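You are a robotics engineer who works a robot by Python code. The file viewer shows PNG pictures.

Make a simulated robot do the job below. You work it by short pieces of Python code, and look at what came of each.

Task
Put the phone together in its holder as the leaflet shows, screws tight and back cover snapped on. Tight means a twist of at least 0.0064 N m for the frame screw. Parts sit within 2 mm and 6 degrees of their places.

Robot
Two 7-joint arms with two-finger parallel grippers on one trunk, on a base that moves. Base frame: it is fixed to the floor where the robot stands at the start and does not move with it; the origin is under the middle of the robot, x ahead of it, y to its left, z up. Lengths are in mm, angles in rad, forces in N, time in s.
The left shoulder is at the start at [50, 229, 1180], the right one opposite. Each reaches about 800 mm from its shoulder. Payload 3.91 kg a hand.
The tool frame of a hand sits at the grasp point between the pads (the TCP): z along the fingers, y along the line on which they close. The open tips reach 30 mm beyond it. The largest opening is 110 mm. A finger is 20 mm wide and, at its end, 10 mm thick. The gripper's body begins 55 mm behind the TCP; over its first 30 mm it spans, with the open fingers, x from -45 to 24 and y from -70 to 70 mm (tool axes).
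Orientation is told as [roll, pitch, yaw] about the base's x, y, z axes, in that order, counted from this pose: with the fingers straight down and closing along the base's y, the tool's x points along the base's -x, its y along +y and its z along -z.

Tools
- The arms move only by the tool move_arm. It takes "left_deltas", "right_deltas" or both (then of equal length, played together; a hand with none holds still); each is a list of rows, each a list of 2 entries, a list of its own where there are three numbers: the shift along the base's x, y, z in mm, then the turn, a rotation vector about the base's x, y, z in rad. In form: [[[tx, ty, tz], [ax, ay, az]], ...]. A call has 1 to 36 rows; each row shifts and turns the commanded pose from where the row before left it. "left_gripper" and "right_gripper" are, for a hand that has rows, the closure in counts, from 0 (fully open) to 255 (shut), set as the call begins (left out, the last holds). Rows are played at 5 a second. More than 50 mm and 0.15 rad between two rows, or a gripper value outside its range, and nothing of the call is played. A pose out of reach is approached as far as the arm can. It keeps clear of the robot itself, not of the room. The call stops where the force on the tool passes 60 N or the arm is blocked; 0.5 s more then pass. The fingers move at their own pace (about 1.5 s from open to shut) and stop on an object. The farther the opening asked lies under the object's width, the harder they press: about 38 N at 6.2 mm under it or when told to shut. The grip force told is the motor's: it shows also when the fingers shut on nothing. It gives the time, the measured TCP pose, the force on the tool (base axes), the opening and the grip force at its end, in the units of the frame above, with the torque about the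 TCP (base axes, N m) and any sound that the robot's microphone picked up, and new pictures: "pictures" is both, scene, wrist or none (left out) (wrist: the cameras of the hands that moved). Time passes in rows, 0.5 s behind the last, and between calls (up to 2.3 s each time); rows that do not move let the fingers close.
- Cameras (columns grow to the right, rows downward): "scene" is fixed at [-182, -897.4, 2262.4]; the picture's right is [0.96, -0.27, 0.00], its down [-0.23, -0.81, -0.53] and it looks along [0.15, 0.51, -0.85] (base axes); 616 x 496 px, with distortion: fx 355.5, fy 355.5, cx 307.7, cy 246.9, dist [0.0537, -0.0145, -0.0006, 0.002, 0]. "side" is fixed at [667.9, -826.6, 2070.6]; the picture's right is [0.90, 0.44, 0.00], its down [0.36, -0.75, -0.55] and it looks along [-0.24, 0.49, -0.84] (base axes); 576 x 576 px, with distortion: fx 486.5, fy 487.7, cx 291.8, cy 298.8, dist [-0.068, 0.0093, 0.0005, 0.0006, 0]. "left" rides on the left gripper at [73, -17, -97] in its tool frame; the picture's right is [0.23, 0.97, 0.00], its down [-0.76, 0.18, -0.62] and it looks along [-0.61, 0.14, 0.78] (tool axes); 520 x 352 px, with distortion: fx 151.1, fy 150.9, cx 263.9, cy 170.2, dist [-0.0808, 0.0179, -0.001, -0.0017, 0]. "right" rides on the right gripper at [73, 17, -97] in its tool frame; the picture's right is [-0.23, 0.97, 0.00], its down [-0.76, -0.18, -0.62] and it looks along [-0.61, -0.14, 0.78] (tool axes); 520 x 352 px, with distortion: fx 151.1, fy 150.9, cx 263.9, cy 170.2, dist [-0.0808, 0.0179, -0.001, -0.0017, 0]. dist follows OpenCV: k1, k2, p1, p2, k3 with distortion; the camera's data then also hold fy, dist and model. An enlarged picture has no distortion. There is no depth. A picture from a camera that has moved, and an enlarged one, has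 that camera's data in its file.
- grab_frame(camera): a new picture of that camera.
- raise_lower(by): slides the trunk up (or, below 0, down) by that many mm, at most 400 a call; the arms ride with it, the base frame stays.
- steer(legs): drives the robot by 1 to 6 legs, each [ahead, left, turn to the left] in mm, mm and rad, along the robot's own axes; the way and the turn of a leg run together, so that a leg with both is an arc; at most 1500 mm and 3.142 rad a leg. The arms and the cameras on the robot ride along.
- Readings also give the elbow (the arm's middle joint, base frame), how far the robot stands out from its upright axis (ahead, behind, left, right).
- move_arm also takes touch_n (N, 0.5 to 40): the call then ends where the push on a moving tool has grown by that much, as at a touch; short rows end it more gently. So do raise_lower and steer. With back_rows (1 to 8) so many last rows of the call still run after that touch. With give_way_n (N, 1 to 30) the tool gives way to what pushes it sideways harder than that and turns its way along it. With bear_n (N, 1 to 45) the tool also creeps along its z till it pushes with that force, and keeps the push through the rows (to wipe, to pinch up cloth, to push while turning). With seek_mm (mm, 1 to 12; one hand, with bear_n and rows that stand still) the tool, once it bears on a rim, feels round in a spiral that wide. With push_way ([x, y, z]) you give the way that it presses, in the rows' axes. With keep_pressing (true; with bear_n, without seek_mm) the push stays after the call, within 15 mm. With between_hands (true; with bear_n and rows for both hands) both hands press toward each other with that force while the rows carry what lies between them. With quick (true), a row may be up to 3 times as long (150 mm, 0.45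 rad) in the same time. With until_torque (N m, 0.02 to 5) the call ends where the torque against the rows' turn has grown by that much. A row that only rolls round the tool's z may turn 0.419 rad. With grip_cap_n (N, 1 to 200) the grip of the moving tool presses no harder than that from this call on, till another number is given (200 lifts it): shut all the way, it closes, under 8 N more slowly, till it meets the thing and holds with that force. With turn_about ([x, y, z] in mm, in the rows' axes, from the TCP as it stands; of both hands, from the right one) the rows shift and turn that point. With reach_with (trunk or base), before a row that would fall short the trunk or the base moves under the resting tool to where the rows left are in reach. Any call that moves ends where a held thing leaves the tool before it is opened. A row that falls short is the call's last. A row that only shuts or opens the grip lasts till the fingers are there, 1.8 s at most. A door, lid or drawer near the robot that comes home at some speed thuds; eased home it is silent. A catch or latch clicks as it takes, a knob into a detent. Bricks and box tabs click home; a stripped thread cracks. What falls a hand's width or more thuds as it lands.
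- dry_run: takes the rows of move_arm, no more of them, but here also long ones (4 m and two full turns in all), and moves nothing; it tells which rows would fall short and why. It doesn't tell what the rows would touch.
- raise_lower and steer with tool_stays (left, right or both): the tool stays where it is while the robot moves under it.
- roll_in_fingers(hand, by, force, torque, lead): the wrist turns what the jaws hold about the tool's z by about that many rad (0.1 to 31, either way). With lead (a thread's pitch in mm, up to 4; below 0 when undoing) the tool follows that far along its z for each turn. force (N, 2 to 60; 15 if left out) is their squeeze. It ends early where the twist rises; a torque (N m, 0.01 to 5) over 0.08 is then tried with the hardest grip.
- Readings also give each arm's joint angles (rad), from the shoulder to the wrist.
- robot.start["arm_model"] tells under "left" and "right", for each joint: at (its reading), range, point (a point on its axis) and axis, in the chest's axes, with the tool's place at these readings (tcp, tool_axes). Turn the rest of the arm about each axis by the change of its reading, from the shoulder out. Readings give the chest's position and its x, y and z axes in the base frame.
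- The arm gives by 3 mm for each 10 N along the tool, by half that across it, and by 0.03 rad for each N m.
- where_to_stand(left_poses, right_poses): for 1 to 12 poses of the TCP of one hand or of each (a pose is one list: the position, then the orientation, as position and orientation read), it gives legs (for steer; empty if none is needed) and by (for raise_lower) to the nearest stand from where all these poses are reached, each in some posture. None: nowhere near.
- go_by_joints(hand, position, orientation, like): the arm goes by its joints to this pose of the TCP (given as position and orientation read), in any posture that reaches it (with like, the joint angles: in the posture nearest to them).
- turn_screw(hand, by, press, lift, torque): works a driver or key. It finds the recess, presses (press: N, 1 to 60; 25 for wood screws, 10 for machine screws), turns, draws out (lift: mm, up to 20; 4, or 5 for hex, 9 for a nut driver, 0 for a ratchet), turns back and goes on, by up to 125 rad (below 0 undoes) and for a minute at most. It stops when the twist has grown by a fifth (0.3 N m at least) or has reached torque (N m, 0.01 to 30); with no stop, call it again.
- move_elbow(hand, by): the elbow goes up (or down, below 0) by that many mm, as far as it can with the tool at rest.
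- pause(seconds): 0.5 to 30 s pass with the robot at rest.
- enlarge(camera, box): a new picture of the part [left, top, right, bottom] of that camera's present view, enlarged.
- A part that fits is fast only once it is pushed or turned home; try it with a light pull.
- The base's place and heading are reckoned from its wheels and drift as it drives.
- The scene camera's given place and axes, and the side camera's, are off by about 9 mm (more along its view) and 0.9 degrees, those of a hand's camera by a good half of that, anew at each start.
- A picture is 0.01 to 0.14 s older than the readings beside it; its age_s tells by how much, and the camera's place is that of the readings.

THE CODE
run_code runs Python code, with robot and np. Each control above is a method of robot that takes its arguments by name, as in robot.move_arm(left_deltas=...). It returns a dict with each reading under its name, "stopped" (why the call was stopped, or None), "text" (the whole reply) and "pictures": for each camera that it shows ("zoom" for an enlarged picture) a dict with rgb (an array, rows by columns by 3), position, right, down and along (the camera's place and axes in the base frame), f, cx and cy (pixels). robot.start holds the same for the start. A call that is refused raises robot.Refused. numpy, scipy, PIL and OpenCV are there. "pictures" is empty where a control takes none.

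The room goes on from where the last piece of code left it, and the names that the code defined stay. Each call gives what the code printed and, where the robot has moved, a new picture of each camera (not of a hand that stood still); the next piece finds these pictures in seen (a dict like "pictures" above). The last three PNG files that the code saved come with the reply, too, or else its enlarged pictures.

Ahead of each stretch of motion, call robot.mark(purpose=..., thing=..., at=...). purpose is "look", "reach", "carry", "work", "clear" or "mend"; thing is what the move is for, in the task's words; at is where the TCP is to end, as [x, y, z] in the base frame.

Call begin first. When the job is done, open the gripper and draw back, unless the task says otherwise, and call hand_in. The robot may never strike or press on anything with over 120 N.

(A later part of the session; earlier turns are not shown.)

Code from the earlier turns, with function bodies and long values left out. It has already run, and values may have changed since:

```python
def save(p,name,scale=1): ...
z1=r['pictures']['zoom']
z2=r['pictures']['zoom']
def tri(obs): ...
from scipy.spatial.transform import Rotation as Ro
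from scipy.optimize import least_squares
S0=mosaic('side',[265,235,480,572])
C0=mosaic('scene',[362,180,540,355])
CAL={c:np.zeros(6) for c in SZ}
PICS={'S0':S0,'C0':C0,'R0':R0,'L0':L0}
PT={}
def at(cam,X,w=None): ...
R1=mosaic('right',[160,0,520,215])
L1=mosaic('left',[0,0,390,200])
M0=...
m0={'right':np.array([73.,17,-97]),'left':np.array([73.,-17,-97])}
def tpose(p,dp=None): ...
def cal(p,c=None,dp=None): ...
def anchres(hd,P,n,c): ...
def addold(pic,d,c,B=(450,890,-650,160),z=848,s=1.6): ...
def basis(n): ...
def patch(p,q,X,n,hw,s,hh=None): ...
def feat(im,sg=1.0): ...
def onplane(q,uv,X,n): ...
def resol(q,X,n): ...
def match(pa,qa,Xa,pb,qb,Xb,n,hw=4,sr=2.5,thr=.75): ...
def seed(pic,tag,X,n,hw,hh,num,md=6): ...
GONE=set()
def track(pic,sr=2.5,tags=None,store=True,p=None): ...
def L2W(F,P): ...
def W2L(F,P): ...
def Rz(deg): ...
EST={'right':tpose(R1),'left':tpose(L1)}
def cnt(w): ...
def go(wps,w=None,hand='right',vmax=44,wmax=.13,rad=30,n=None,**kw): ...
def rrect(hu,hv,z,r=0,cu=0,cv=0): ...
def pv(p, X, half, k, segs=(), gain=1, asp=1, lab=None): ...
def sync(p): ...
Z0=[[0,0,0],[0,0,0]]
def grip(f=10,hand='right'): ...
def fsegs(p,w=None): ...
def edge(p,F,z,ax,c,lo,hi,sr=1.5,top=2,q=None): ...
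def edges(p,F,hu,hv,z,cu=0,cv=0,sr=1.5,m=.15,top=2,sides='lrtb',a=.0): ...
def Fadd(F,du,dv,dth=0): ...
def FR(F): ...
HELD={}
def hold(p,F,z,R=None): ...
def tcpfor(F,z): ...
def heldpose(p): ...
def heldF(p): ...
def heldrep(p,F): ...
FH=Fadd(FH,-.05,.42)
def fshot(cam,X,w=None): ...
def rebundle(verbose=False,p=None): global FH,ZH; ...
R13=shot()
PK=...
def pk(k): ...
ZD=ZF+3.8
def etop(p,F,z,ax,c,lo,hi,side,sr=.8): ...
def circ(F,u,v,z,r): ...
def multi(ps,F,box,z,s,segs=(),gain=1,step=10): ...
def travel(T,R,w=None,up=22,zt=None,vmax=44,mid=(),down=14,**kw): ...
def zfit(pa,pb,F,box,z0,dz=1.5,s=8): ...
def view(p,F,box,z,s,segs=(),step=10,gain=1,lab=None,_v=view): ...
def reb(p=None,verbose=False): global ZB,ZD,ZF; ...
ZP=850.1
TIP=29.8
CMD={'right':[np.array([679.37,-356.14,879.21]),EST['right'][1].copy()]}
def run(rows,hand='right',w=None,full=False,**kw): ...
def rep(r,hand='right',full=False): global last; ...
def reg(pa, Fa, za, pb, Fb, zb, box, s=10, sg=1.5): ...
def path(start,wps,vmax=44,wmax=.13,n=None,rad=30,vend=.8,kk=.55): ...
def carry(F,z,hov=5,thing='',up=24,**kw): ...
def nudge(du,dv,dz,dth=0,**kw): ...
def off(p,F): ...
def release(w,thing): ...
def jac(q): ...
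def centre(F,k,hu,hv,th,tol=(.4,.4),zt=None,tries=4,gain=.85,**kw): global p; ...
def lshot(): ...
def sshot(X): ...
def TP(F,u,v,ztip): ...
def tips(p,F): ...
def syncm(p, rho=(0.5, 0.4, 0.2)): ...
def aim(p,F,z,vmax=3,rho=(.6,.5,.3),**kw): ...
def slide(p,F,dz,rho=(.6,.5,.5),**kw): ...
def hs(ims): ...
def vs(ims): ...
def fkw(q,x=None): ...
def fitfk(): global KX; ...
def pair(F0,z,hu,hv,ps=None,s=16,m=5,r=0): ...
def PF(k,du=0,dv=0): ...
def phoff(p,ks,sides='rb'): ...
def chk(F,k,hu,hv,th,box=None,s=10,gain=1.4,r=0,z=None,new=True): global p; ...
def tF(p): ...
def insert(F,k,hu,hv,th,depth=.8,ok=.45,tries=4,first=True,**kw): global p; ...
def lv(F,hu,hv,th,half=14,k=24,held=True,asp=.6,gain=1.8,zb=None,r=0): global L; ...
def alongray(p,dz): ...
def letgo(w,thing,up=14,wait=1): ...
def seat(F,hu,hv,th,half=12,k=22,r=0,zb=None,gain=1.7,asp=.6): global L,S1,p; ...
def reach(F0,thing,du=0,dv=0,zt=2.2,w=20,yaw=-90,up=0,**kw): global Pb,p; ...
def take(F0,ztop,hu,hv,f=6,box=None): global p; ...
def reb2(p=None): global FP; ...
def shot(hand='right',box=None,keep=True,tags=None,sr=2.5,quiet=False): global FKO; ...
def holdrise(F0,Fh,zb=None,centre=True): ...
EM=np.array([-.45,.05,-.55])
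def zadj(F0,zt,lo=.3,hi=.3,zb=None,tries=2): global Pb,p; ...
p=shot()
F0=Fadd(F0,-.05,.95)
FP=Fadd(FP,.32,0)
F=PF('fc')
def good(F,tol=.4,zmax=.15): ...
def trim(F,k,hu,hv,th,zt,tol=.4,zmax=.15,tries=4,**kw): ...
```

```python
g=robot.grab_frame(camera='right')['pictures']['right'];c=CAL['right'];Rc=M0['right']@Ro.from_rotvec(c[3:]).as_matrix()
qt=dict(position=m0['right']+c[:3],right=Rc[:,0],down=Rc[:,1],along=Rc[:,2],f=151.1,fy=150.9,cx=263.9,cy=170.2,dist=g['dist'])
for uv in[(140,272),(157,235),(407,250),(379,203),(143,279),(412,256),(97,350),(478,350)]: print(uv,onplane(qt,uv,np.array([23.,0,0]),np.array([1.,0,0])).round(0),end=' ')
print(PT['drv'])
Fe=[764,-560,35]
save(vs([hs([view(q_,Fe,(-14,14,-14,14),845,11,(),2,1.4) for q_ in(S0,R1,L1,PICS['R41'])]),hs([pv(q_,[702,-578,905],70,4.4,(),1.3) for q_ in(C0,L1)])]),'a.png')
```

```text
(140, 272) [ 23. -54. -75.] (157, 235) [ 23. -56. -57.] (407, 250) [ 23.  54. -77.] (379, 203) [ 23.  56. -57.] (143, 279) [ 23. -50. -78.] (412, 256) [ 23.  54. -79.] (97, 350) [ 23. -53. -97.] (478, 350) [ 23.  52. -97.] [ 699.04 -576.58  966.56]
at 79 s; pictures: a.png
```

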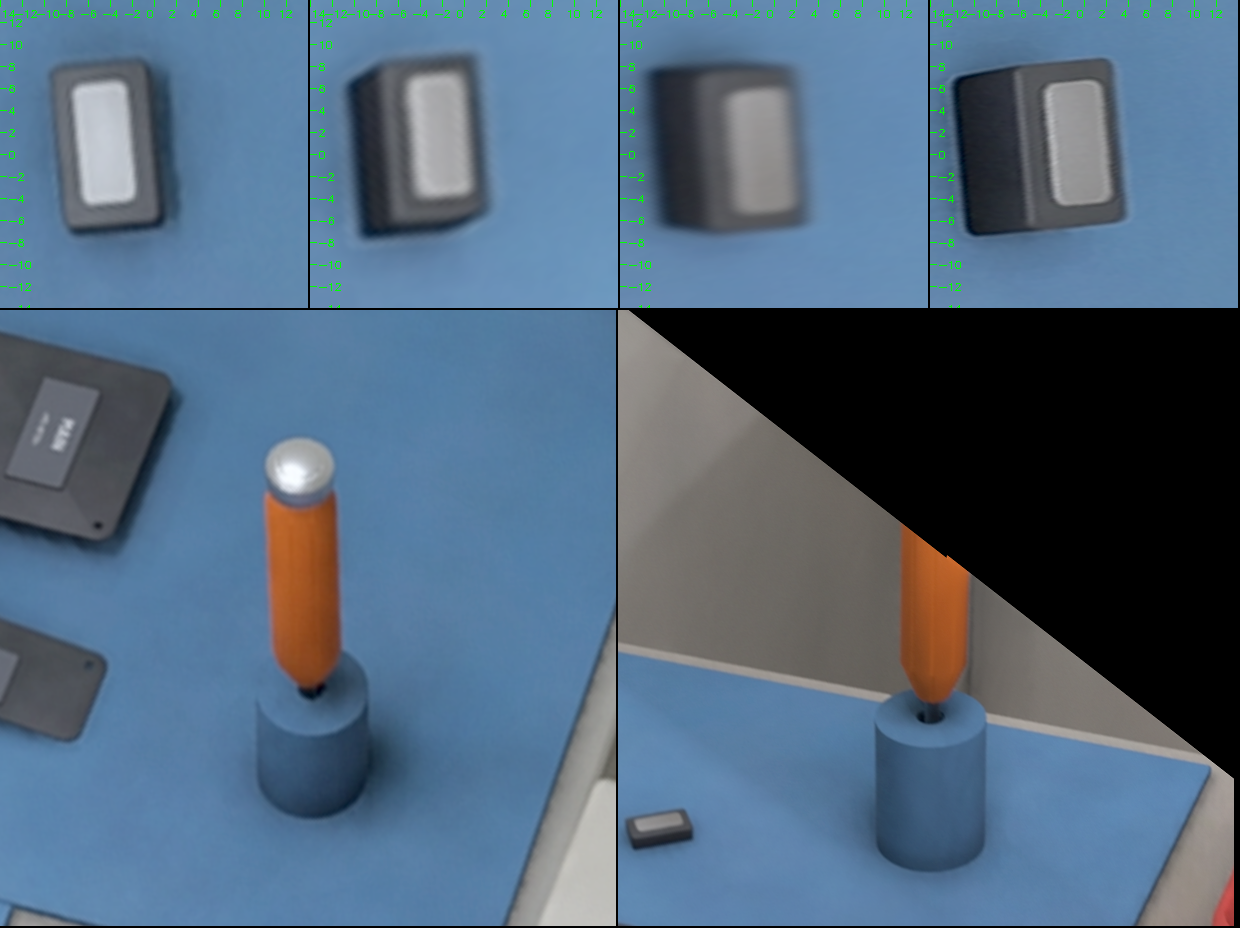

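```python
def boxp(x0,x1,y0,y1,z0,z1,st=4):
    g=[np.linspace(a,b,max(2,int((b-a)/st)+1)) for a,b in((x0,x1),(y0,y1),(z0,z1))];P=np.stack(np.meshgrid(*g),-1).reshape(-1,3)
    m=np.zeros(len(P),bool)
    for i,(a,b) in enumerate(((x0,x1),(y0,y1),(z0,z1))): m|=(P[:,i]==a)|(P[:,i]==b)
    return P[m]
def gpts(w):
    t=np.linspace(0,2*np.pi,40);wr=np.array([[r_*np.cos(a),r_*np.sin(a),z] for z,r_ in[(z,42) for z in range(-105,-150,-8)]+[(z,56) for z in range(-150,-240,-10)] for a in t])
    return np.vstack([boxp(-24,24,-55,55,-105,-55),boxp(-45,-24,-19,19,-102,-62),boxp(72,106,1,37,-124,-84),boxp(35,85,0,25,-130,-105),wr]+[boxp(-10,10,*sorted((s*w/2,s*(w/2+10))),8,30)for s in(1,-1)]+[boxp(-13,13,*sorted((s*w/2,s*(w/2+15))),-68,8)for s in(1,-1)])
LC=np.array([tri([(cal(z1),*a),(cal(z2),*b)])[0] for a,b in [((283,36),(486,17)),((495,319),(376,470)),((272,494),(89,543)),((105,219),(221,155))]])
DRV=[np.array([699,-576.6,968.]),True]
def clear(rows,w,start=None):
    T,R=start or EST['right'];G=gpts(w);out={'leaflet':(1e9,),'wall':(1e9,),'driver':(1e9,),'table':(1e9,)}
    e1=LC[3]-LC[2];l1=np.linalg.norm(e1);e1/=l1;e2=LC[1]-LC[2];e2-=e1*(e2@e1);l2=np.linalg.norm(e2);e2/=l2;n=np.cross(e1,e2)
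    for i,(d,a) in enumerate(rows):
        for k in range(4):
            T=T+np.array(d)/4;R=Ro.from_rotvec(np.array(a)/4).as_matrix()@R;P=T+G@R.T;Q=P-LC[2]
            a1=Q@e1;a2=Q@e2;dl=np.sqrt((a1-np.clip(a1,0,l1))**2+(a2-np.clip(a2,0,l2))**2+(Q@n)**2)
            v={'leaflet':dl.min(),'wall':(876.5-.047*(P[:,1]+345)-P[:,0]).min(),'table':P[:,2].min()-842.8,'driver':(np.sqrt(((P[:,:2]-DRV[0][:2])**2).sum(1)+np.maximum(P[:,2]-DRV[0][2]+8,0)**2)-9).min() if DRV[1] else 999}
            for kk,x in v.items():
                if x<out[kk][0]: out[kk]=(round(float(x),1),i)
    print(len(rows),'rows; clearance',out)
def dry(rows): print(robot.dry_run(right_deltas=rows)['text'])
Fe=Fadd([764,-560,35],-4,.75,5);ZM=843.2;syncm(p,(0,0,0))
T=TP(Fe,0,1,ZM+2+5);T0=EST['right'][0]
rows=path(EST['right'],[([600,-370,915],Rz(-100)),([770,-490,915],Rz(-140)),([T[0]+2,T[1]+4,905],None),(T,None)],rad=40)
clear(rows,18);dry(rows);print(LC)
```

```text
18 rows; clearance {'leaflet': (78.4, 4), 'wall': (11.6, 12), 'driver': (9.6, 17), 'table': (7.2, 17)}
every row is in reach
[[ 797.22  183.87 1104.93]
 [ 818.86 -232.61 1101.34]
 [ 667.4  -241.2   846.43]
 [ 647.08  178.89  846.16]]
at 79 s; pictures: scene, side
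```

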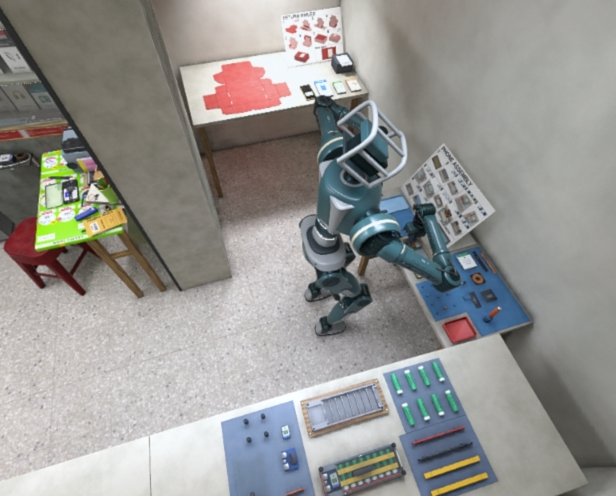

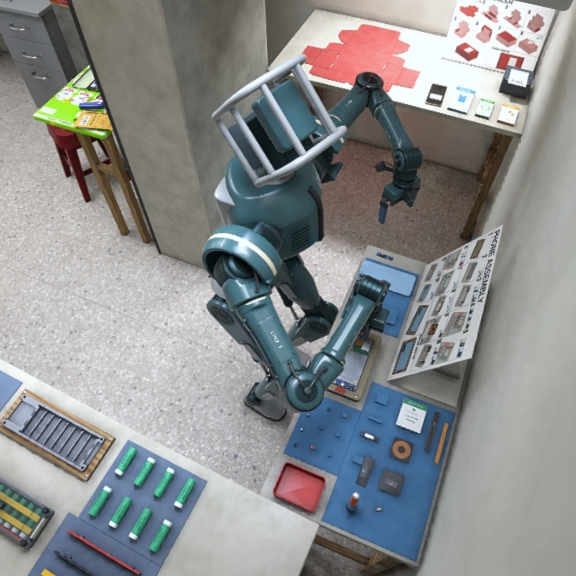

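```python
T=TP(Fe,0,1,ZM+2.2)
rows=path(EST['right'],[([600,-370,915],Rz(-100)),([757,-490,915],Rz(-133)),([T[0]+1,T[1]+2,900],Rz(-140)),(T,None)],rad=35);clear(rows,18)
robot.mark(purpose='reach',thing='earpiece',at=T.tolist())
run(rows,w=18);p=shot();Pb=p;o=W2L(Fe,tpose(p)[0])[0];print(o,o[2]-TIP-ZM,W2L(Fe,cal(p)['position']))
save(pair(Fe,846.7,4.3,7.3,(S0,PICS['R41'],p)),'a.png')
```

```text
17 rows; clearance {'leaflet': (78.4, 4), 'wall': (15.8, 12), 'driver': (9.6, 16), 'table': (2.4, 16)}
t 82.2 pos [762.7, -556.7, 876.8] F [1.0, 0.5, 0.3] M [0.02, 0.0, -0.01] w 18.2 g 0.0
   (trunk moved)
R78 n 14 med 0.29 TCP [ 763.16 -555.51  876.33] -fk [-0.86  0.24 -0.37] vs aim [0.07 0.15 1.13] e [-0.38  0.2   0.58]
[ -0.06   1.15 876.33] 3.3330130361980537 [[ 18.92  84.35 972.99]]
at 82 s; pictures: scene, right, side, a.png
```

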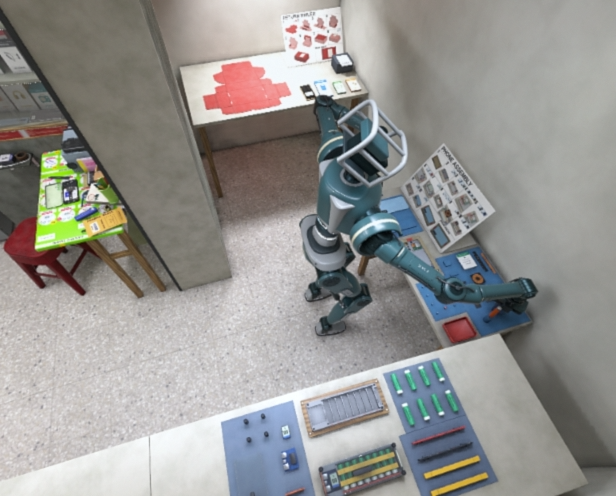

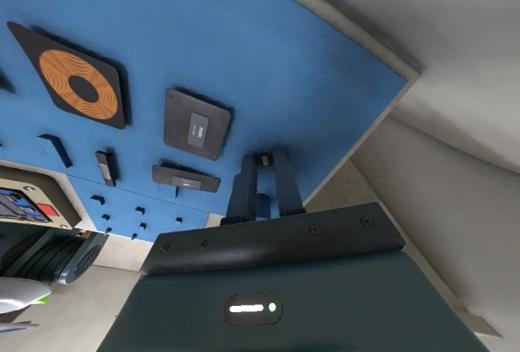

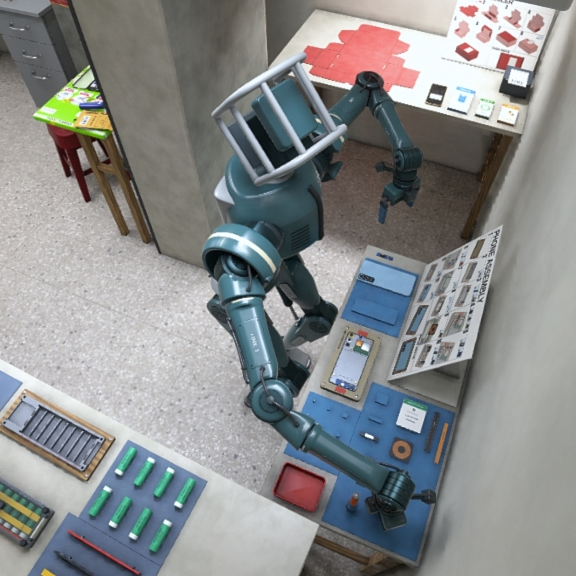

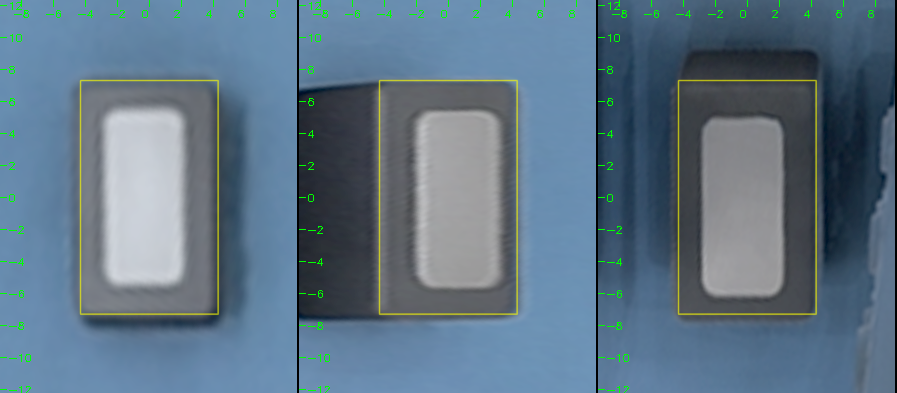

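```python
FKO=tpose(p)[0]-fkw(p['q'])[0];print(FKO,last['chest position'])
Fe=Fadd(Fe,-.15,-.1);ZM=843.35
if zadj(Fe,1.9,.4,.35,zb=ZM):
    Fh=take(Fe,847.0,4.3,7.3,box=(-3.2,3.2,-8,9.5))
save(pair(Fe,847.0,4.3,7.3,(Pb,p)),'a.png')
```

```text
[0.38 0.24 4.05] [218.0, -57.8, 1182.8]
t 82.9 pos [762.4, -555.2, 874.0] F [0.7, 0.0, -0.2] M [0.03, -0.03, -0.01] w 18.2 g 0.0
R79 n 14 med 0.36 TCP [ 763.72 -554.31  873.96] -fk [ 0.13 -0.44 -0.32] vs aim [ 0.56  1.2  -1.09] e [ 0.18  1.39 -0.51]
tips above stand 0.81
t 83.6 pos [762.6, -555.6, 874.4] F [-0.2, 0.1, 0.2] M [0.0, 0.0, 0.0] w 18.2 g 0.1
R80 n 14 med 0.31 TCP [ 763.55 -554.41  874.97] -fk [-0.18 -0.02 -0.65] vs aim [-0.17 -0.11 -0.08] e [ 0.01  1.29 -0.59]
tips above stand 1.82
t 84.8 pos [762.6, -555.7, 874.5] F [-0.01, 0.06, 0.09] M [-0.04, 0.01, 0.03] w 8.0 g 20.9
R81 n 14 med 0.28 TCP [ 763.59 -554.48  875.08] -fk [-0.13 -0.09 -0.54] vs aim [ 0.05 -0.07  0.11] e [ 0.06  1.22 -0.48]
reg [-0.45  0.04  0.49] ncc 0.74
TCP in part frame [  0.05   2.2  875.08] yaw diff -0.81
at 85 s; pictures: scene, right, side, a.png
```

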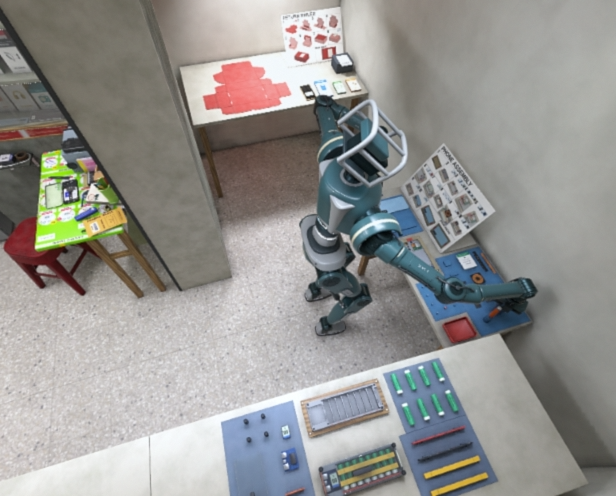

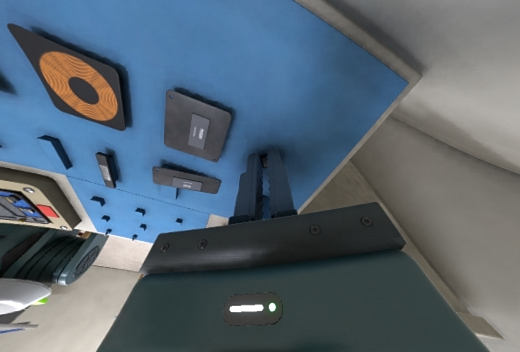

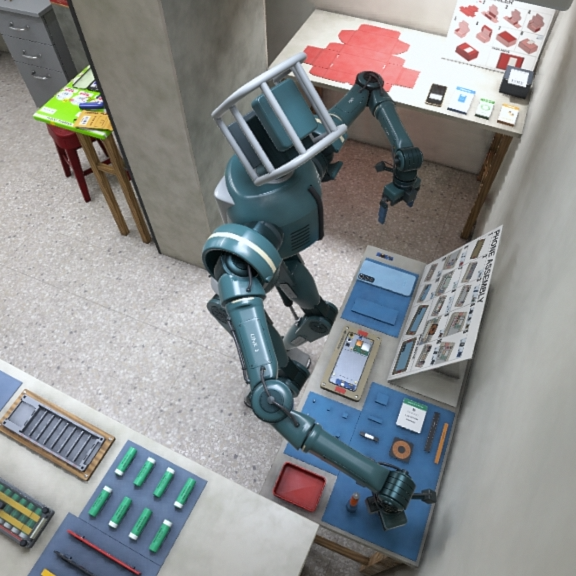

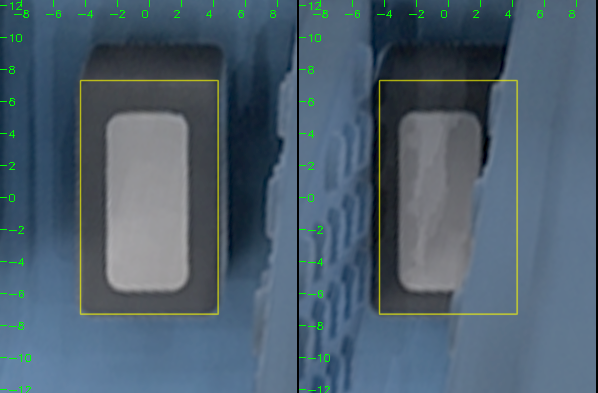

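```python
hold(p,Fadd(Fh,0.03,0,-.6),ZM);syncm(p,(0,0,0));F=PF('ear')
T,R=tcpfor(F,ZD+4);T0=EST['right'][0]
rows=path(EST['right'],[(T0+[1,2,26],None),([752,-490,912],Rz(-142)),([595,-380,912],Rz(-165)),([T[0],T[1],910],R),(T,None)],rad=30);clear(rows,8)
robot.mark(purpose='carry',thing='earpiece',at=tcpfor(F,ZD)[0].tolist())
run(rows);chk(F,'ear',4.3,7.3,3.65,s=16,gain=1.6,box=(-13,13,-14,18))
S1=sshot(L2W(F,[0,0,ZD])[0]);C1=at('scene',L2W(F,[0,0,ZD])[0],100);Fh,zh=heldF(p);sg=[L2W(Fh,rrect(4.3,7.3,zh+3.65)),(L2W(Fh,rrect(4.3,7.3,zh)),(255,0,255))];X=L2W(F,[0,0,zh])[0];L=lshot()
save(hs([pv(q_,X,14,14,sg,1.6) for q_ in(L,S1,C1)]),'b.png');print(edge(p,FP,ZD,'v',24.28,-78,-73,.9,2),edge(p,FP,ZD,'v',37.3,-75,-70,1.7,4))
```

```text
17 rows; clearance {'leaflet': (52.1, 16), 'wall': (15.4, 1), 'driver': (9.8, 0), 'table': (4.1, 0)}
t 88.5 pos [576.1, -155.0, 892.9] F [0.1, -0.3, -0.2] M [0.04, -0.02, 0.0] w 8.0 g 21.6
   (trunk moved)
R82 n 26 med 0.27 TCP [ 575.56 -154.27  892.93] -fk [-0.36  0.66  0.04] vs aim [ 0.9   0.37 -0.77] e [ 0.45  0.42 -1.32]
held part in target frame [ -0.29   0.92 861.21] turn about u,v,z [-0.01 -0.05  0.15]
   part bottom 3.23, tips 5.15 above deck
[(24.1, -35), (24.86, 10)] [(36.48, -383), (38.2, -105)]
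at 89 s; pictures: scene, right, side, a.png, b.png
```

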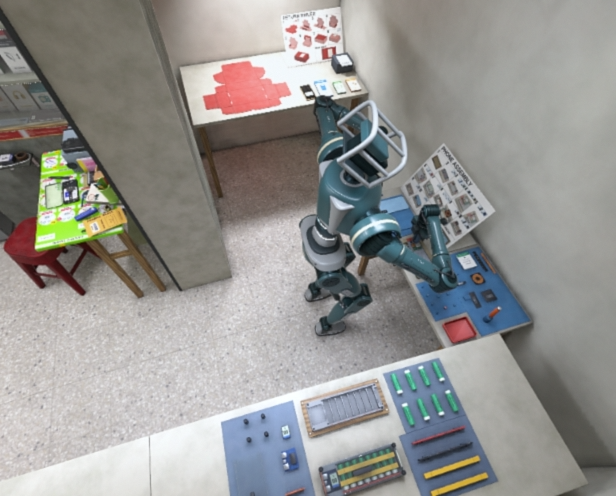

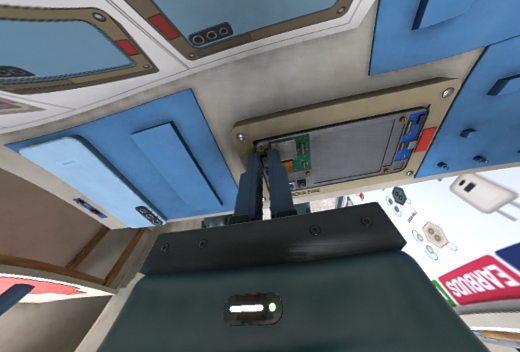

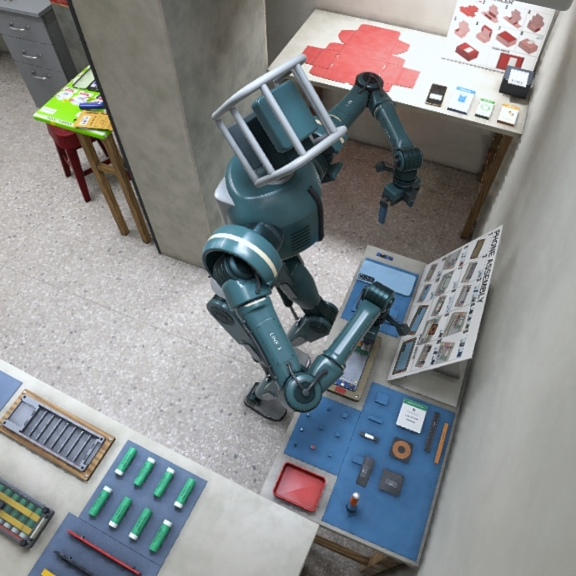

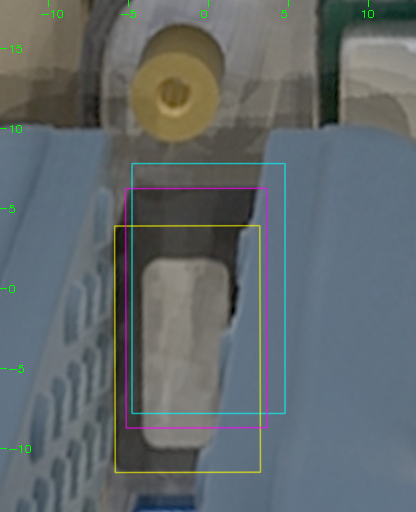

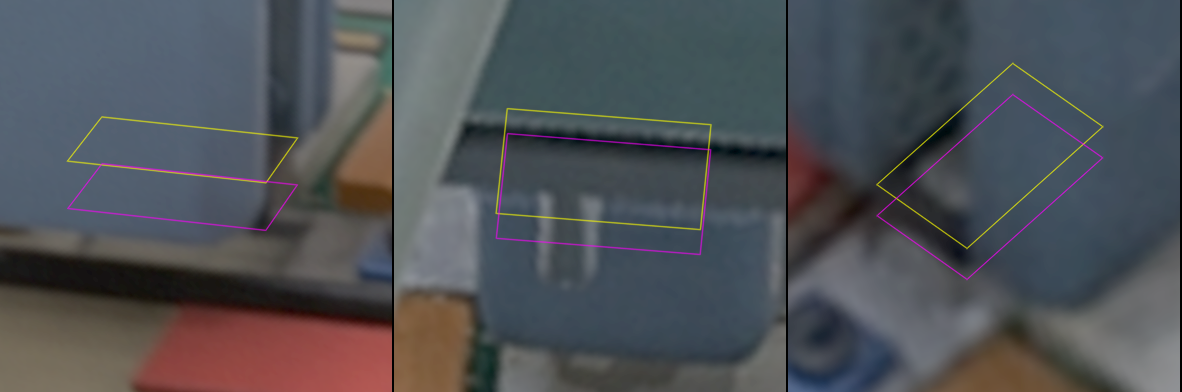

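```python
kw=dict(s=14,gain=1.6,box=(-13,13,-14,18))
aim(p,F,ZD-.15);chk(F,'ear',4.3,7.3,3.65,**kw)
if trim(F,'ear',4.3,7.3,3.65,ZD-.15,tol=.36,zmax=.45,**kw):
    letgo(13,'earpiece');seat(F,4.3,7.3,3.65,half=13,k=18,gain=1.5)
```

```text
t 89.2 pos [574.9, -156.5, 890.2] F [-0.9, -0.1, 2.9] M [-0.02, 0.02, 0.03] w 8.0 g 21.4
    ['heard: snap']
R84 n 24 med 0.19 TCP [ 575.07 -155.04  889.98] -fk [0.11 0.12 0.22] vs aim [ 0.41 -0.43  0.43] e [ 0.51 -0.2  -0.36]
held part in target frame [  0.45   0.4  858.25] turn about u,v,z [ 0.01 -0.04  0.21]
   part bottom 0.28, tips 2.20 above deck
t 89.9 pos [574.6, -154.5, 890.5] F [0.1, 0.1, 1.0] M [-0.06, -0.01, -0.02] w 8.0 g 21.2
R85 n 23 med 0.18 TCP [ 574.28 -153.94  890.14] -fk [ 0.53  0.07 -0.  ] vs aim [-0.37  0.67 -0.29] e [-0.15  0.55 -0.65]
held part in target frame [ -0.66  -0.36 858.41] turn about u,v,z [-0.02 -0.09  0.2 ]
   part bottom 0.43, tips 2.36 above deck
t 90.6 pos [575.4, -155.2, 890.0] F [-0.3, 0.3, 2.6] M [-0.05, 0.01, 0.0] w 8.0 g 21.8
R86 n 24 med 0.19 TCP [ 575.25 -154.03  890.1 ] -fk [ 0.49 -0.05  0.35] vs aim [0.59 0.55 0.55] e [ 0.35  0.95 -0.06]
held part in target frame [ -0.56   0.62 858.37] turn about u,v,z [-0.01 -0.03  0.21]
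   part bottom 0.40, tips 2.32 above deck
t 91.3 pos [575.0, -155.5, 890.5] F [1.3, 0.5, 0.3] M [0.0, -0.02, 0.0] w 8.0 g 21.4
R87 n 24 med 0.20 TCP [ 574.16 -154.69  890.14] -fk [-0.16  0.33 -0.16] vs aim [-0.5  -0.08 -0.2 ] e [-0.39  0.6  -0.26]
held part in target frame [  0.07  -0.48 858.41] turn about u,v,z [ 0.02 -0.06  0.21]
   part bottom 0.43, tips 2.36 above deck
t 92.2 pos [575.5, -155.2, 890.3] F [-0.5, 0.6, 1.9] M [-0.02, 0.02, 0.0] w 8.0 g 21.0
R88 n 23 med 0.19 TCP [ 574.65 -154.34  889.98] -fk [ 0.02 -0.25  0.  ] vs aim [0.01 0.26 0.42] e [-0.4   0.7   0.04]
held part in target frame [ -0.23  -0.03 858.25] turn about u,v,z [-0.06 -0.12  0.18]
   part bottom 0.27, tips 2.20 above deck
t 93.7 pos [575.5, -153.9, 903.6] F [0.2, -0.5, -0.2] M [-0.01, -0.02, 0.01] w 12.9 g 0.1
R89 n 24 med 0.23 TCP [ 574.74 -153.51  903.5 ] -fk [0.19 0.28 0.28] vs aim [ 0.09  0.83 -0.47] e [-0.31  1.52 -0.43]
at 94 s; pictures: scene, right, side, a.png
```

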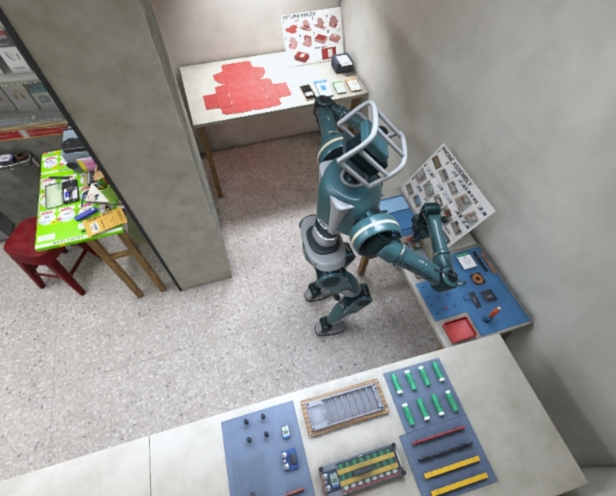

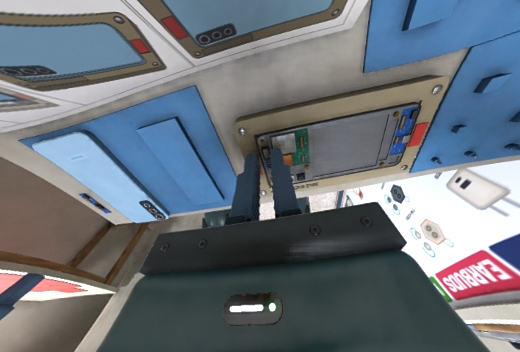

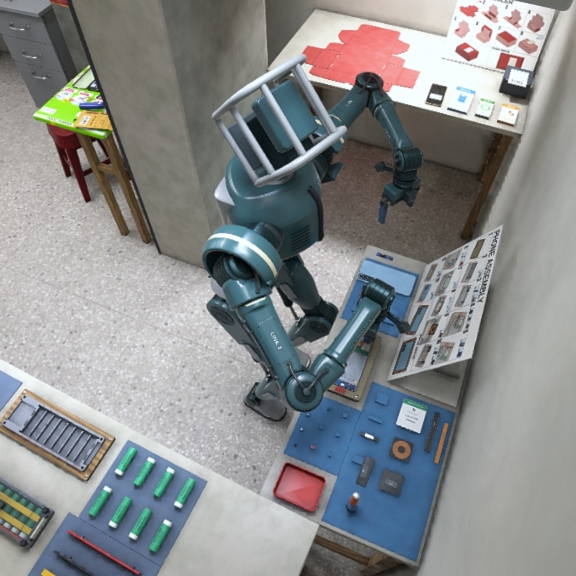

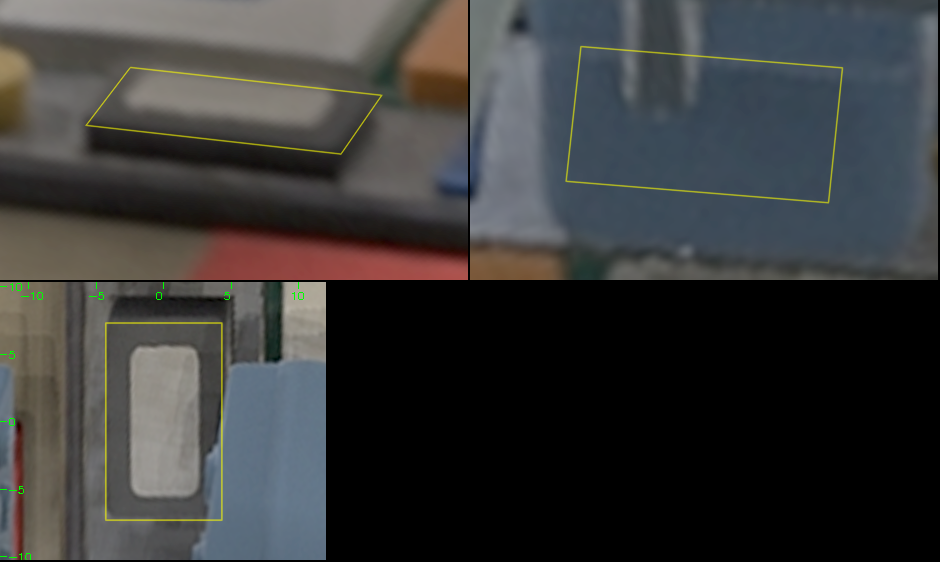

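```python
YU=FH[2]-180
def pressrows(start,pts,dz=1.7,hop=5,vmax=44):
    # pts: (u,v,height of the top over the deck); rows for pressing each in turn
    rows=[];T,R=start
    for i,(u,v,hh) in enumerate(pts):
        A=TP(FP,u,v,ZD+hh+1.2);top=max(T[2],ZD+TIP+8.5)
        rr=path((T,R),([([T[0],T[1],top],None)] if T[2]<top-1 else [])+[([A[0],A[1],top],None),(A,None)],vmax=vmax,rad=6,vend=1.5,kk=.7)
        rows+=rr+[[[0,0,-1.2-dz*.5],[0,0,0]],[[0,0,-dz*.5],[0,0,0]],Z0];T=A-[0,0,1.2+dz]
    return rows
syncm(p,(0,0,0));rows=pressrows(EST['right'],[(74,1,2.1)]);clear(rows,0)
robot.mark(purpose='work',thing='sub board',at=TP(FP,74,1,ZD+2.1).tolist())
run(rows,w=0);p=shot();print(tpose(p)[0][2]-TIP-ZD)
save(view(p,FP,(-90,90,-45,45),ZD-.5,6.5,[L2W(PF('mb'),rrect(19.25,21.25,ZD-.5)),L2W(PF('sb'),rrect(7.25,26.75,ZD-.7))]),'a.png')
```

```text
10 rows; clearance {'leaflet': (57.2, 0), 'wall': (187.0, 0), 'driver': (232.7, 8), 'table': (15.3, 8)}
t 95.8 pos [564.7, -305.2, 890.3] F [0.8, -0.6, 5.2] M [-0.05, 0.01, 0.02] w 0.1 g 0.2
    ['heard: snap']
R91 n 23 med 0.14 TCP [ 565.3  -304.73  890.54] -fk [ 0.36 -0.18 -0.86] vs aim [ 0.94 -0.14  2.36] e [ 0.49 -0.09  1.81]
2.7599164768854507
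at 96 s; pictures: scene, right, side, a.png
```

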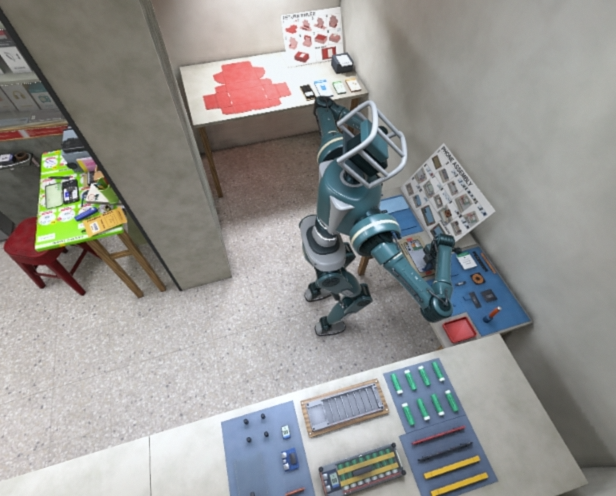

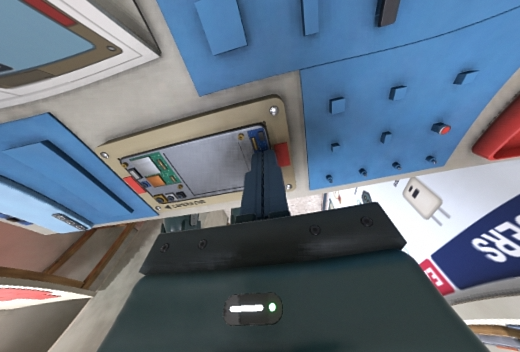

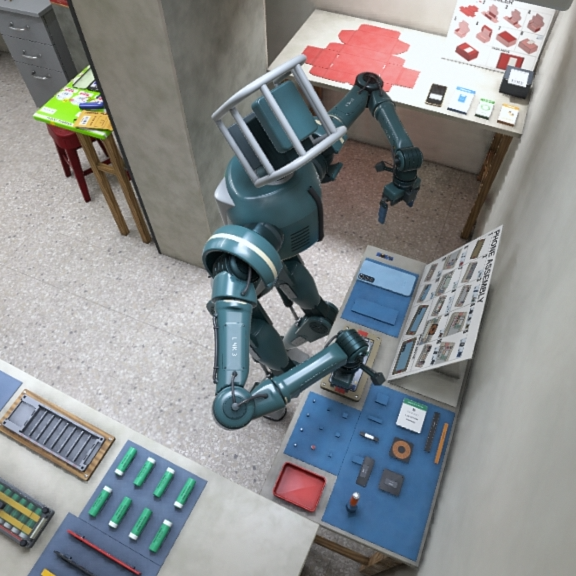

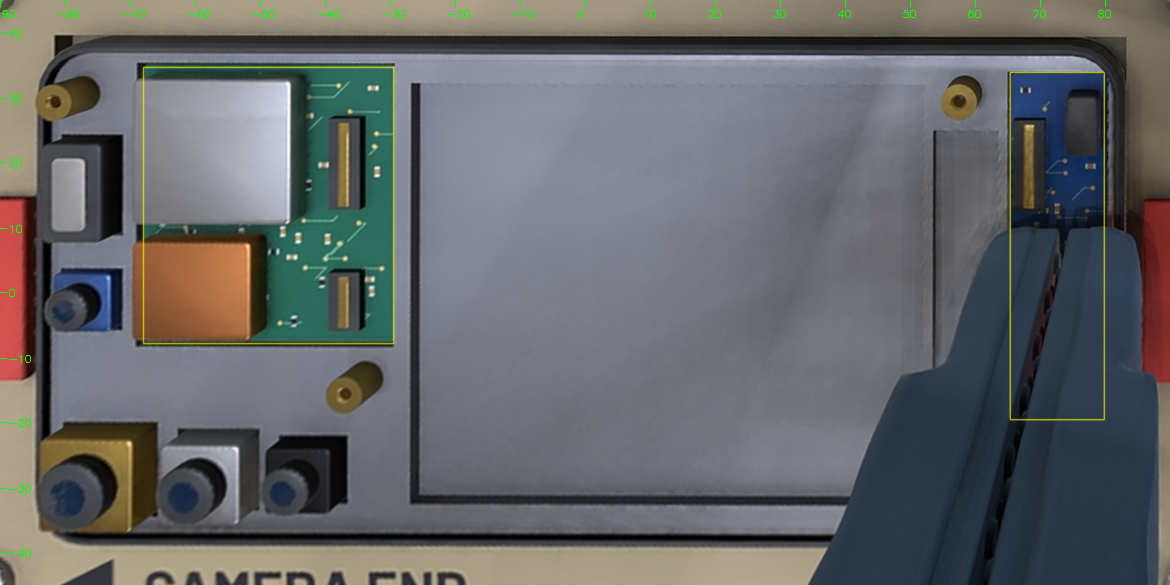

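```python
def heard(r): return [l for l in r['text'].split('\n') if l.startswith('heard')]
def cmdsync(): EST['right']=(CMD['right'][0]+EM,EST['right'][1])
def press(thing,u,v,hh,dz=1.4,w=0,more=2,fmax=7):
    cmdsync();robot.mark(purpose='work',thing=thing,at=TP(FP,u,v,ZD+hh).tolist())
    r=run(pressrows(EST['right'],[(u,v,hh+.45)],dz),w=w);ok=bool(heard(r))
    for i in range(more):
        if ok or r['right_force'][2]>fmax: break
        r=run([[[0,0,-.9],[0,0,0]],Z0]);ok=bool(heard(r))
    print(thing,'snapped' if ok else 'NO SNAP');return ok
for a in(('black camera module',-37.5,-29,3.4),('silver camera module',-53,-28,3.7),('gold camera module',-73,-27,4.3),('front camera',-81.5,-3,2.2),('earpiece',-80,15.8,2.4)):
    if not press(*a): break
p=shot();print(tpose(p)[0][2]-TIP-ZD)
save(view(p,FP,(-95,90,-45,45),ZD,5),'a.png')
```

```text
t 97.9 pos [529.1, -195.3, 892.8] F [-1.1, -1.7, 8.0] M [0.0, 0.03, -0.01] w 0.0 g 0.1
    ['heard: snap']
black camera module snapped
t 99.2 pos [529.8, -180.6, 892.2] F [-0.3, -0.3, 5.5] M [-0.01, 0.01, -0.03] w 0.1 g 0.1
    ['heard: snap']
silver camera module snapped
t 100.5 pos [528.8, -159.0, 893.0] F [1.2, -1.9, 6.1] M [-0.05, -0.02, 0.01] w 0.1 g 0.1
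    ['heard: snap']
gold camera module snapped
t 102.0 pos [553.6, -151.2, 890.2] F [-0.3, -0.2, 5.5] M [-0.03, 0.0, -0.01] w 0.1 g 0.2
    ['heard: snap']
front camera snapped
t 103.3 pos [572.8, -151.0, 891.4] F [-0.4, -3.6, 6.5] M [-0.13, -0.02, 0.01] w 0.8 g 1.6
    ['heard: snap']
earpiece snapped
R92 n 28 med 0.18 TCP [ 573.17 -150.7   890.45] -fk [-0.57 -0.15 -0.77] vs aim [ 1.61 -0.65  1.22] e [ 1.16 -0.6   0.67]
2.67327431828312
at 103 s; pictures: scene, right, side, a.png
```

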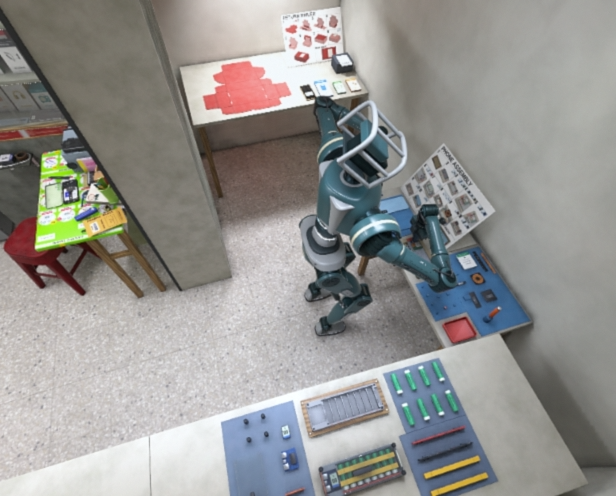

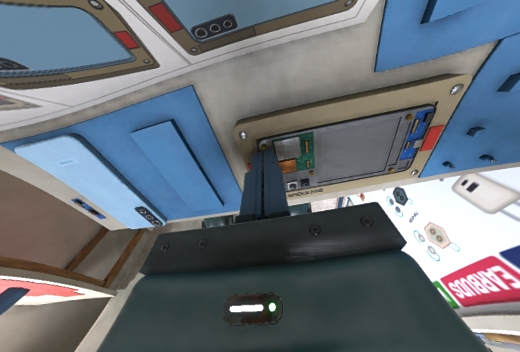

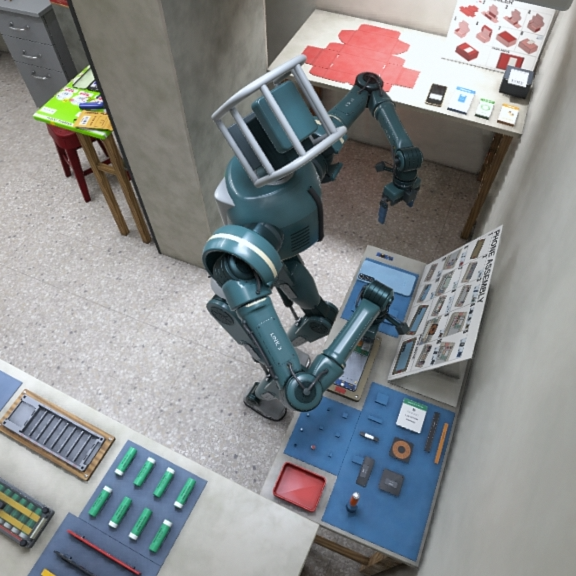

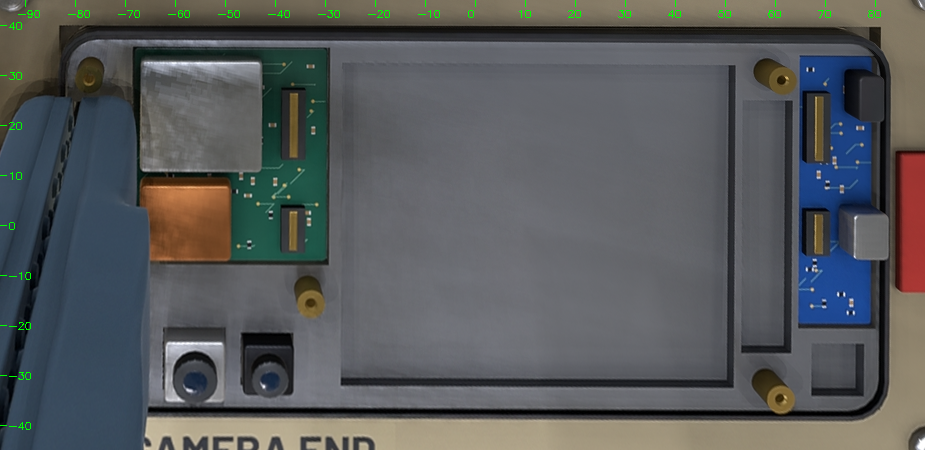

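```python
def phfit(p,ks,upd=True):
    global FP
    A=[];b=[]
    for k in ks:
        a=PK[k];n=3 if k=='bat' else 1
        for j in range(n):
            u0,u1=a[0]+(a[1]-a[0])*(j+.15)/n,a[0]+(a[1]-a[0])*(j+.85)/n;v0,v1=a[2]+(a[3]-a[2])*(j+.15)/n,a[2]+(a[3]-a[2])*(j+.85)/n
            for ax,c,lo,hi,sd in(('u',a[0],v0,v1,-1),('u',a[1],v0,v1,1),('v',a[2],u0,u1,-1),('v',a[3],u0,u1,1)):
                e=edge(p,FP,ZD,ax,c,lo,hi,1.1,3)
                if not e or max(abs(x[1]) for x in e)<45: continue
                d=etop(p,FP,ZD,ax,c,lo,hi,sd,1.1)-c;m=(lo+hi)/2
                A.append([1,0,-m*np.pi/180] if ax=='u' else [0,1,m*np.pi/180]);b.append(d)
    A=np.array(A);b=np.array(b);s=least_squares(lambda x:np.r_[(A@x-b)/.08,x/[1,1,.5]],np.zeros(3),loss='cauchy');print('frame moved',s.x,'n',len(b),'med',np.median(np.abs(A@s.x-b)).round(2))
    if upd: FP=Fadd(FP,*s.x)
    print('frame in holder',W2L(FH,[FP[0],FP[1],0])[0][:2],round(FP[2]-FH[2],2))
phfit(p,('bat','spk','mot'))
Fs=[677.5,-406,2.7]
save(hs([view(q_,Fs,(-10,10,-30,30),853.5,9,(),2,1.5) for q_ in(S0,PICS['R41'],PICS['R48'],PICS['R57'])]),'a.png')
```

```text
frame moved [-0.14  0.09 -0.38] n 18 med 0.03
frame in holder [ 0.06 -0.11] -0.24
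at 103 s; pictures: a.png
```

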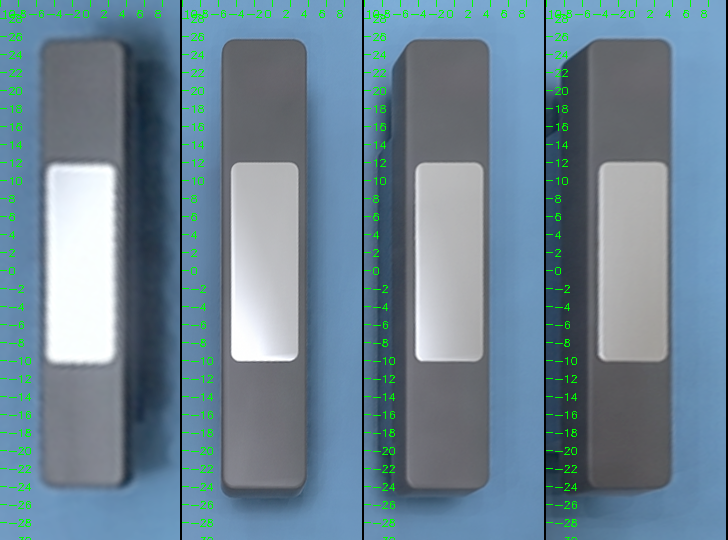

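```python
F0=Fadd(Fs,-.85,.85);cmdsync();T0=EST['right'][0];T=TP(F0,0,-15.5,ZP+2.0)
rows=path(EST['right'],[(T0+[0,0,20],None),([600,-340,912],None),([T[0],T[1],905],Rz(YU)),(T,None)],rad=20);clear(rows,18)
robot.mark(purpose='reach',thing='loudspeaker',at=T.tolist())
run([[[0,0,4],[0,0,0]]]+path((T0+[0,0,4],EST['right'][1]),[(T0+[0,0,20],None),([600,-340,912],None),([T[0],T[1],905],Rz(YU)),(T,None)],rad=20)[0:],w=18)
p=shot();Pb=p;o=W2L(F0,tpose(p)[0])[0];print(o,o[2]-TIP-ZP)
if zadj(F0,1.9,.55,.45): Fh=take(F0,853.7,4.55,24.8,box=(-5.5,5.5,-8,27))
save(pair(F0,853.65,4.55,24.8,(Pb,p),9),'a.png')
```

```text
13 rows; clearance {'leaflet': (53.2, 0), 'wall': (110.4, 9), 'driver': (108.3, 9), 'table': (9.1, 12)}
t 106.4 pos [662.5, -406.5, 882.1] F [-0.2, 0.4, 0.4] M [0.0, 0.02, -0.02] w 18.5 g 0.1
R93 n 39 med 0.32 TCP [ 663.19 -405.25  881.12] -fk [-0.15  0.37  1.72] vs aim [ 0.36  0.59 -0.78] e [-0.09  0.64 -1.33]
[ -0.57 -15.11 881.12] 1.219401328385743
t 107.1 pos [662.1, -406.4, 883.5] F [-0.6, -0.9, -0.5] M [-0.04, 0.0, 0.02] w 18.5 g 0.2
R94 n 39 med 0.26 TCP [ 663.19 -404.97  882.25] -fk [0.16 0.09 1.44] vs aim [0.01 0.29 0.45] e [-0.08  0.92 -0.89]
tips above stand 2.35
t 108.3 pos [662.2, -406.5, 883.6] F [0.07, 0.29, -0.06] M [-0.01, -0.04, 0.0] w 8.4 g 17.5
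R95 n 38 med 0.20 TCP [ 663.29 -405.14  882.62] -fk [ 0.17 -0.13  1.09] vs aim [ 0.09 -0.17  0.37] e [ 0.01  0.75 -0.51]
reg [-0.62 -0.05  0.05] ncc 0.92
TCP in part frame [ -0.07 -14.96 882.62] yaw diff 0.09
at 108 s; pictures: scene, right, side, a.png
```

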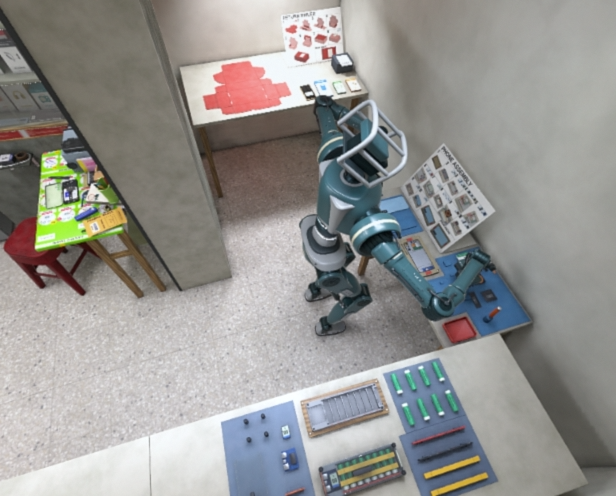

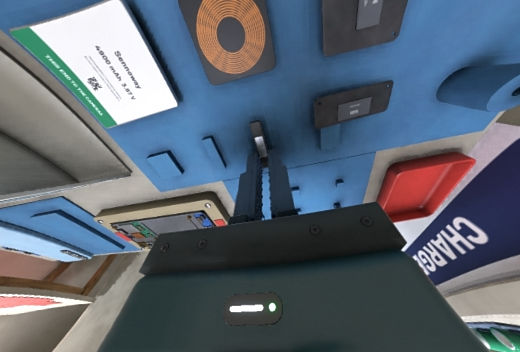

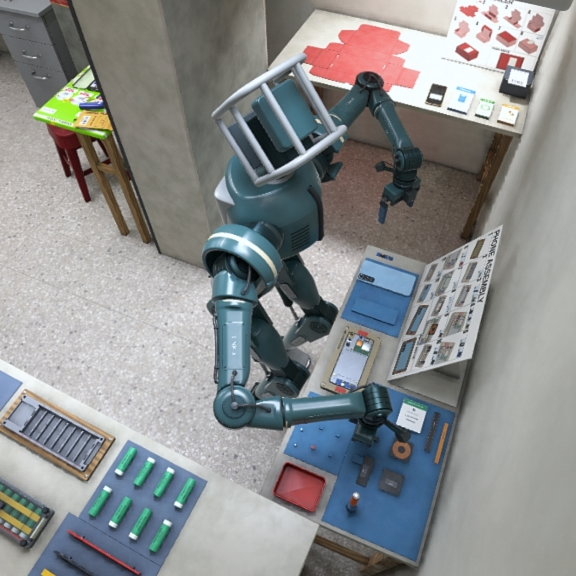

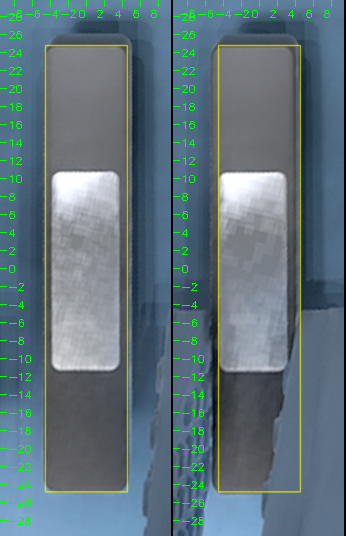

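```python
GONE.add('spk');hold(p,Fadd(Fh,0,-.1,0),ZP);syncm(p,(0,0,0));F=PF('spk')
carry(F,ZD,4.5,'loudspeaker',up=20)
kw=dict(s=9,gain=1.5,box=(-14,14,-32,36));chk(F,'spk',4.55,24.8,3.55,**kw)
save(lv(F,4.55,24.8,3.55,half=30,k=10,gain=1.5,asp=.35),'b.png');phfit(p,('bat',),False)
```

```text
t 110.6 pos [546.9, -289.7, 895.4] F [0.3, 0.5, -1.2] M [0.0, 0.02, 0.0] w 8.4 g 17.4
R96 n 25 med 0.17 TCP [ 547.45 -288.84  895.15] -fk [-0.52 -0.44 -1.47] vs aim [-0.06  0.66  0.15] e [-0.51  0.71 -0.4 ]
held part in target frame [ -0.62  -0.17 862.56] turn about u,v,z [-0.25  0.03 -0.22]
   part bottom 4.58, tips 7.37 above deck
frame moved [-0.41  0.2   0.16] n 10 med 0.03
frame in holder [ 0.06 -0.11] -0.24
at 111 s; pictures: scene, right, side, a.png, b.png
```

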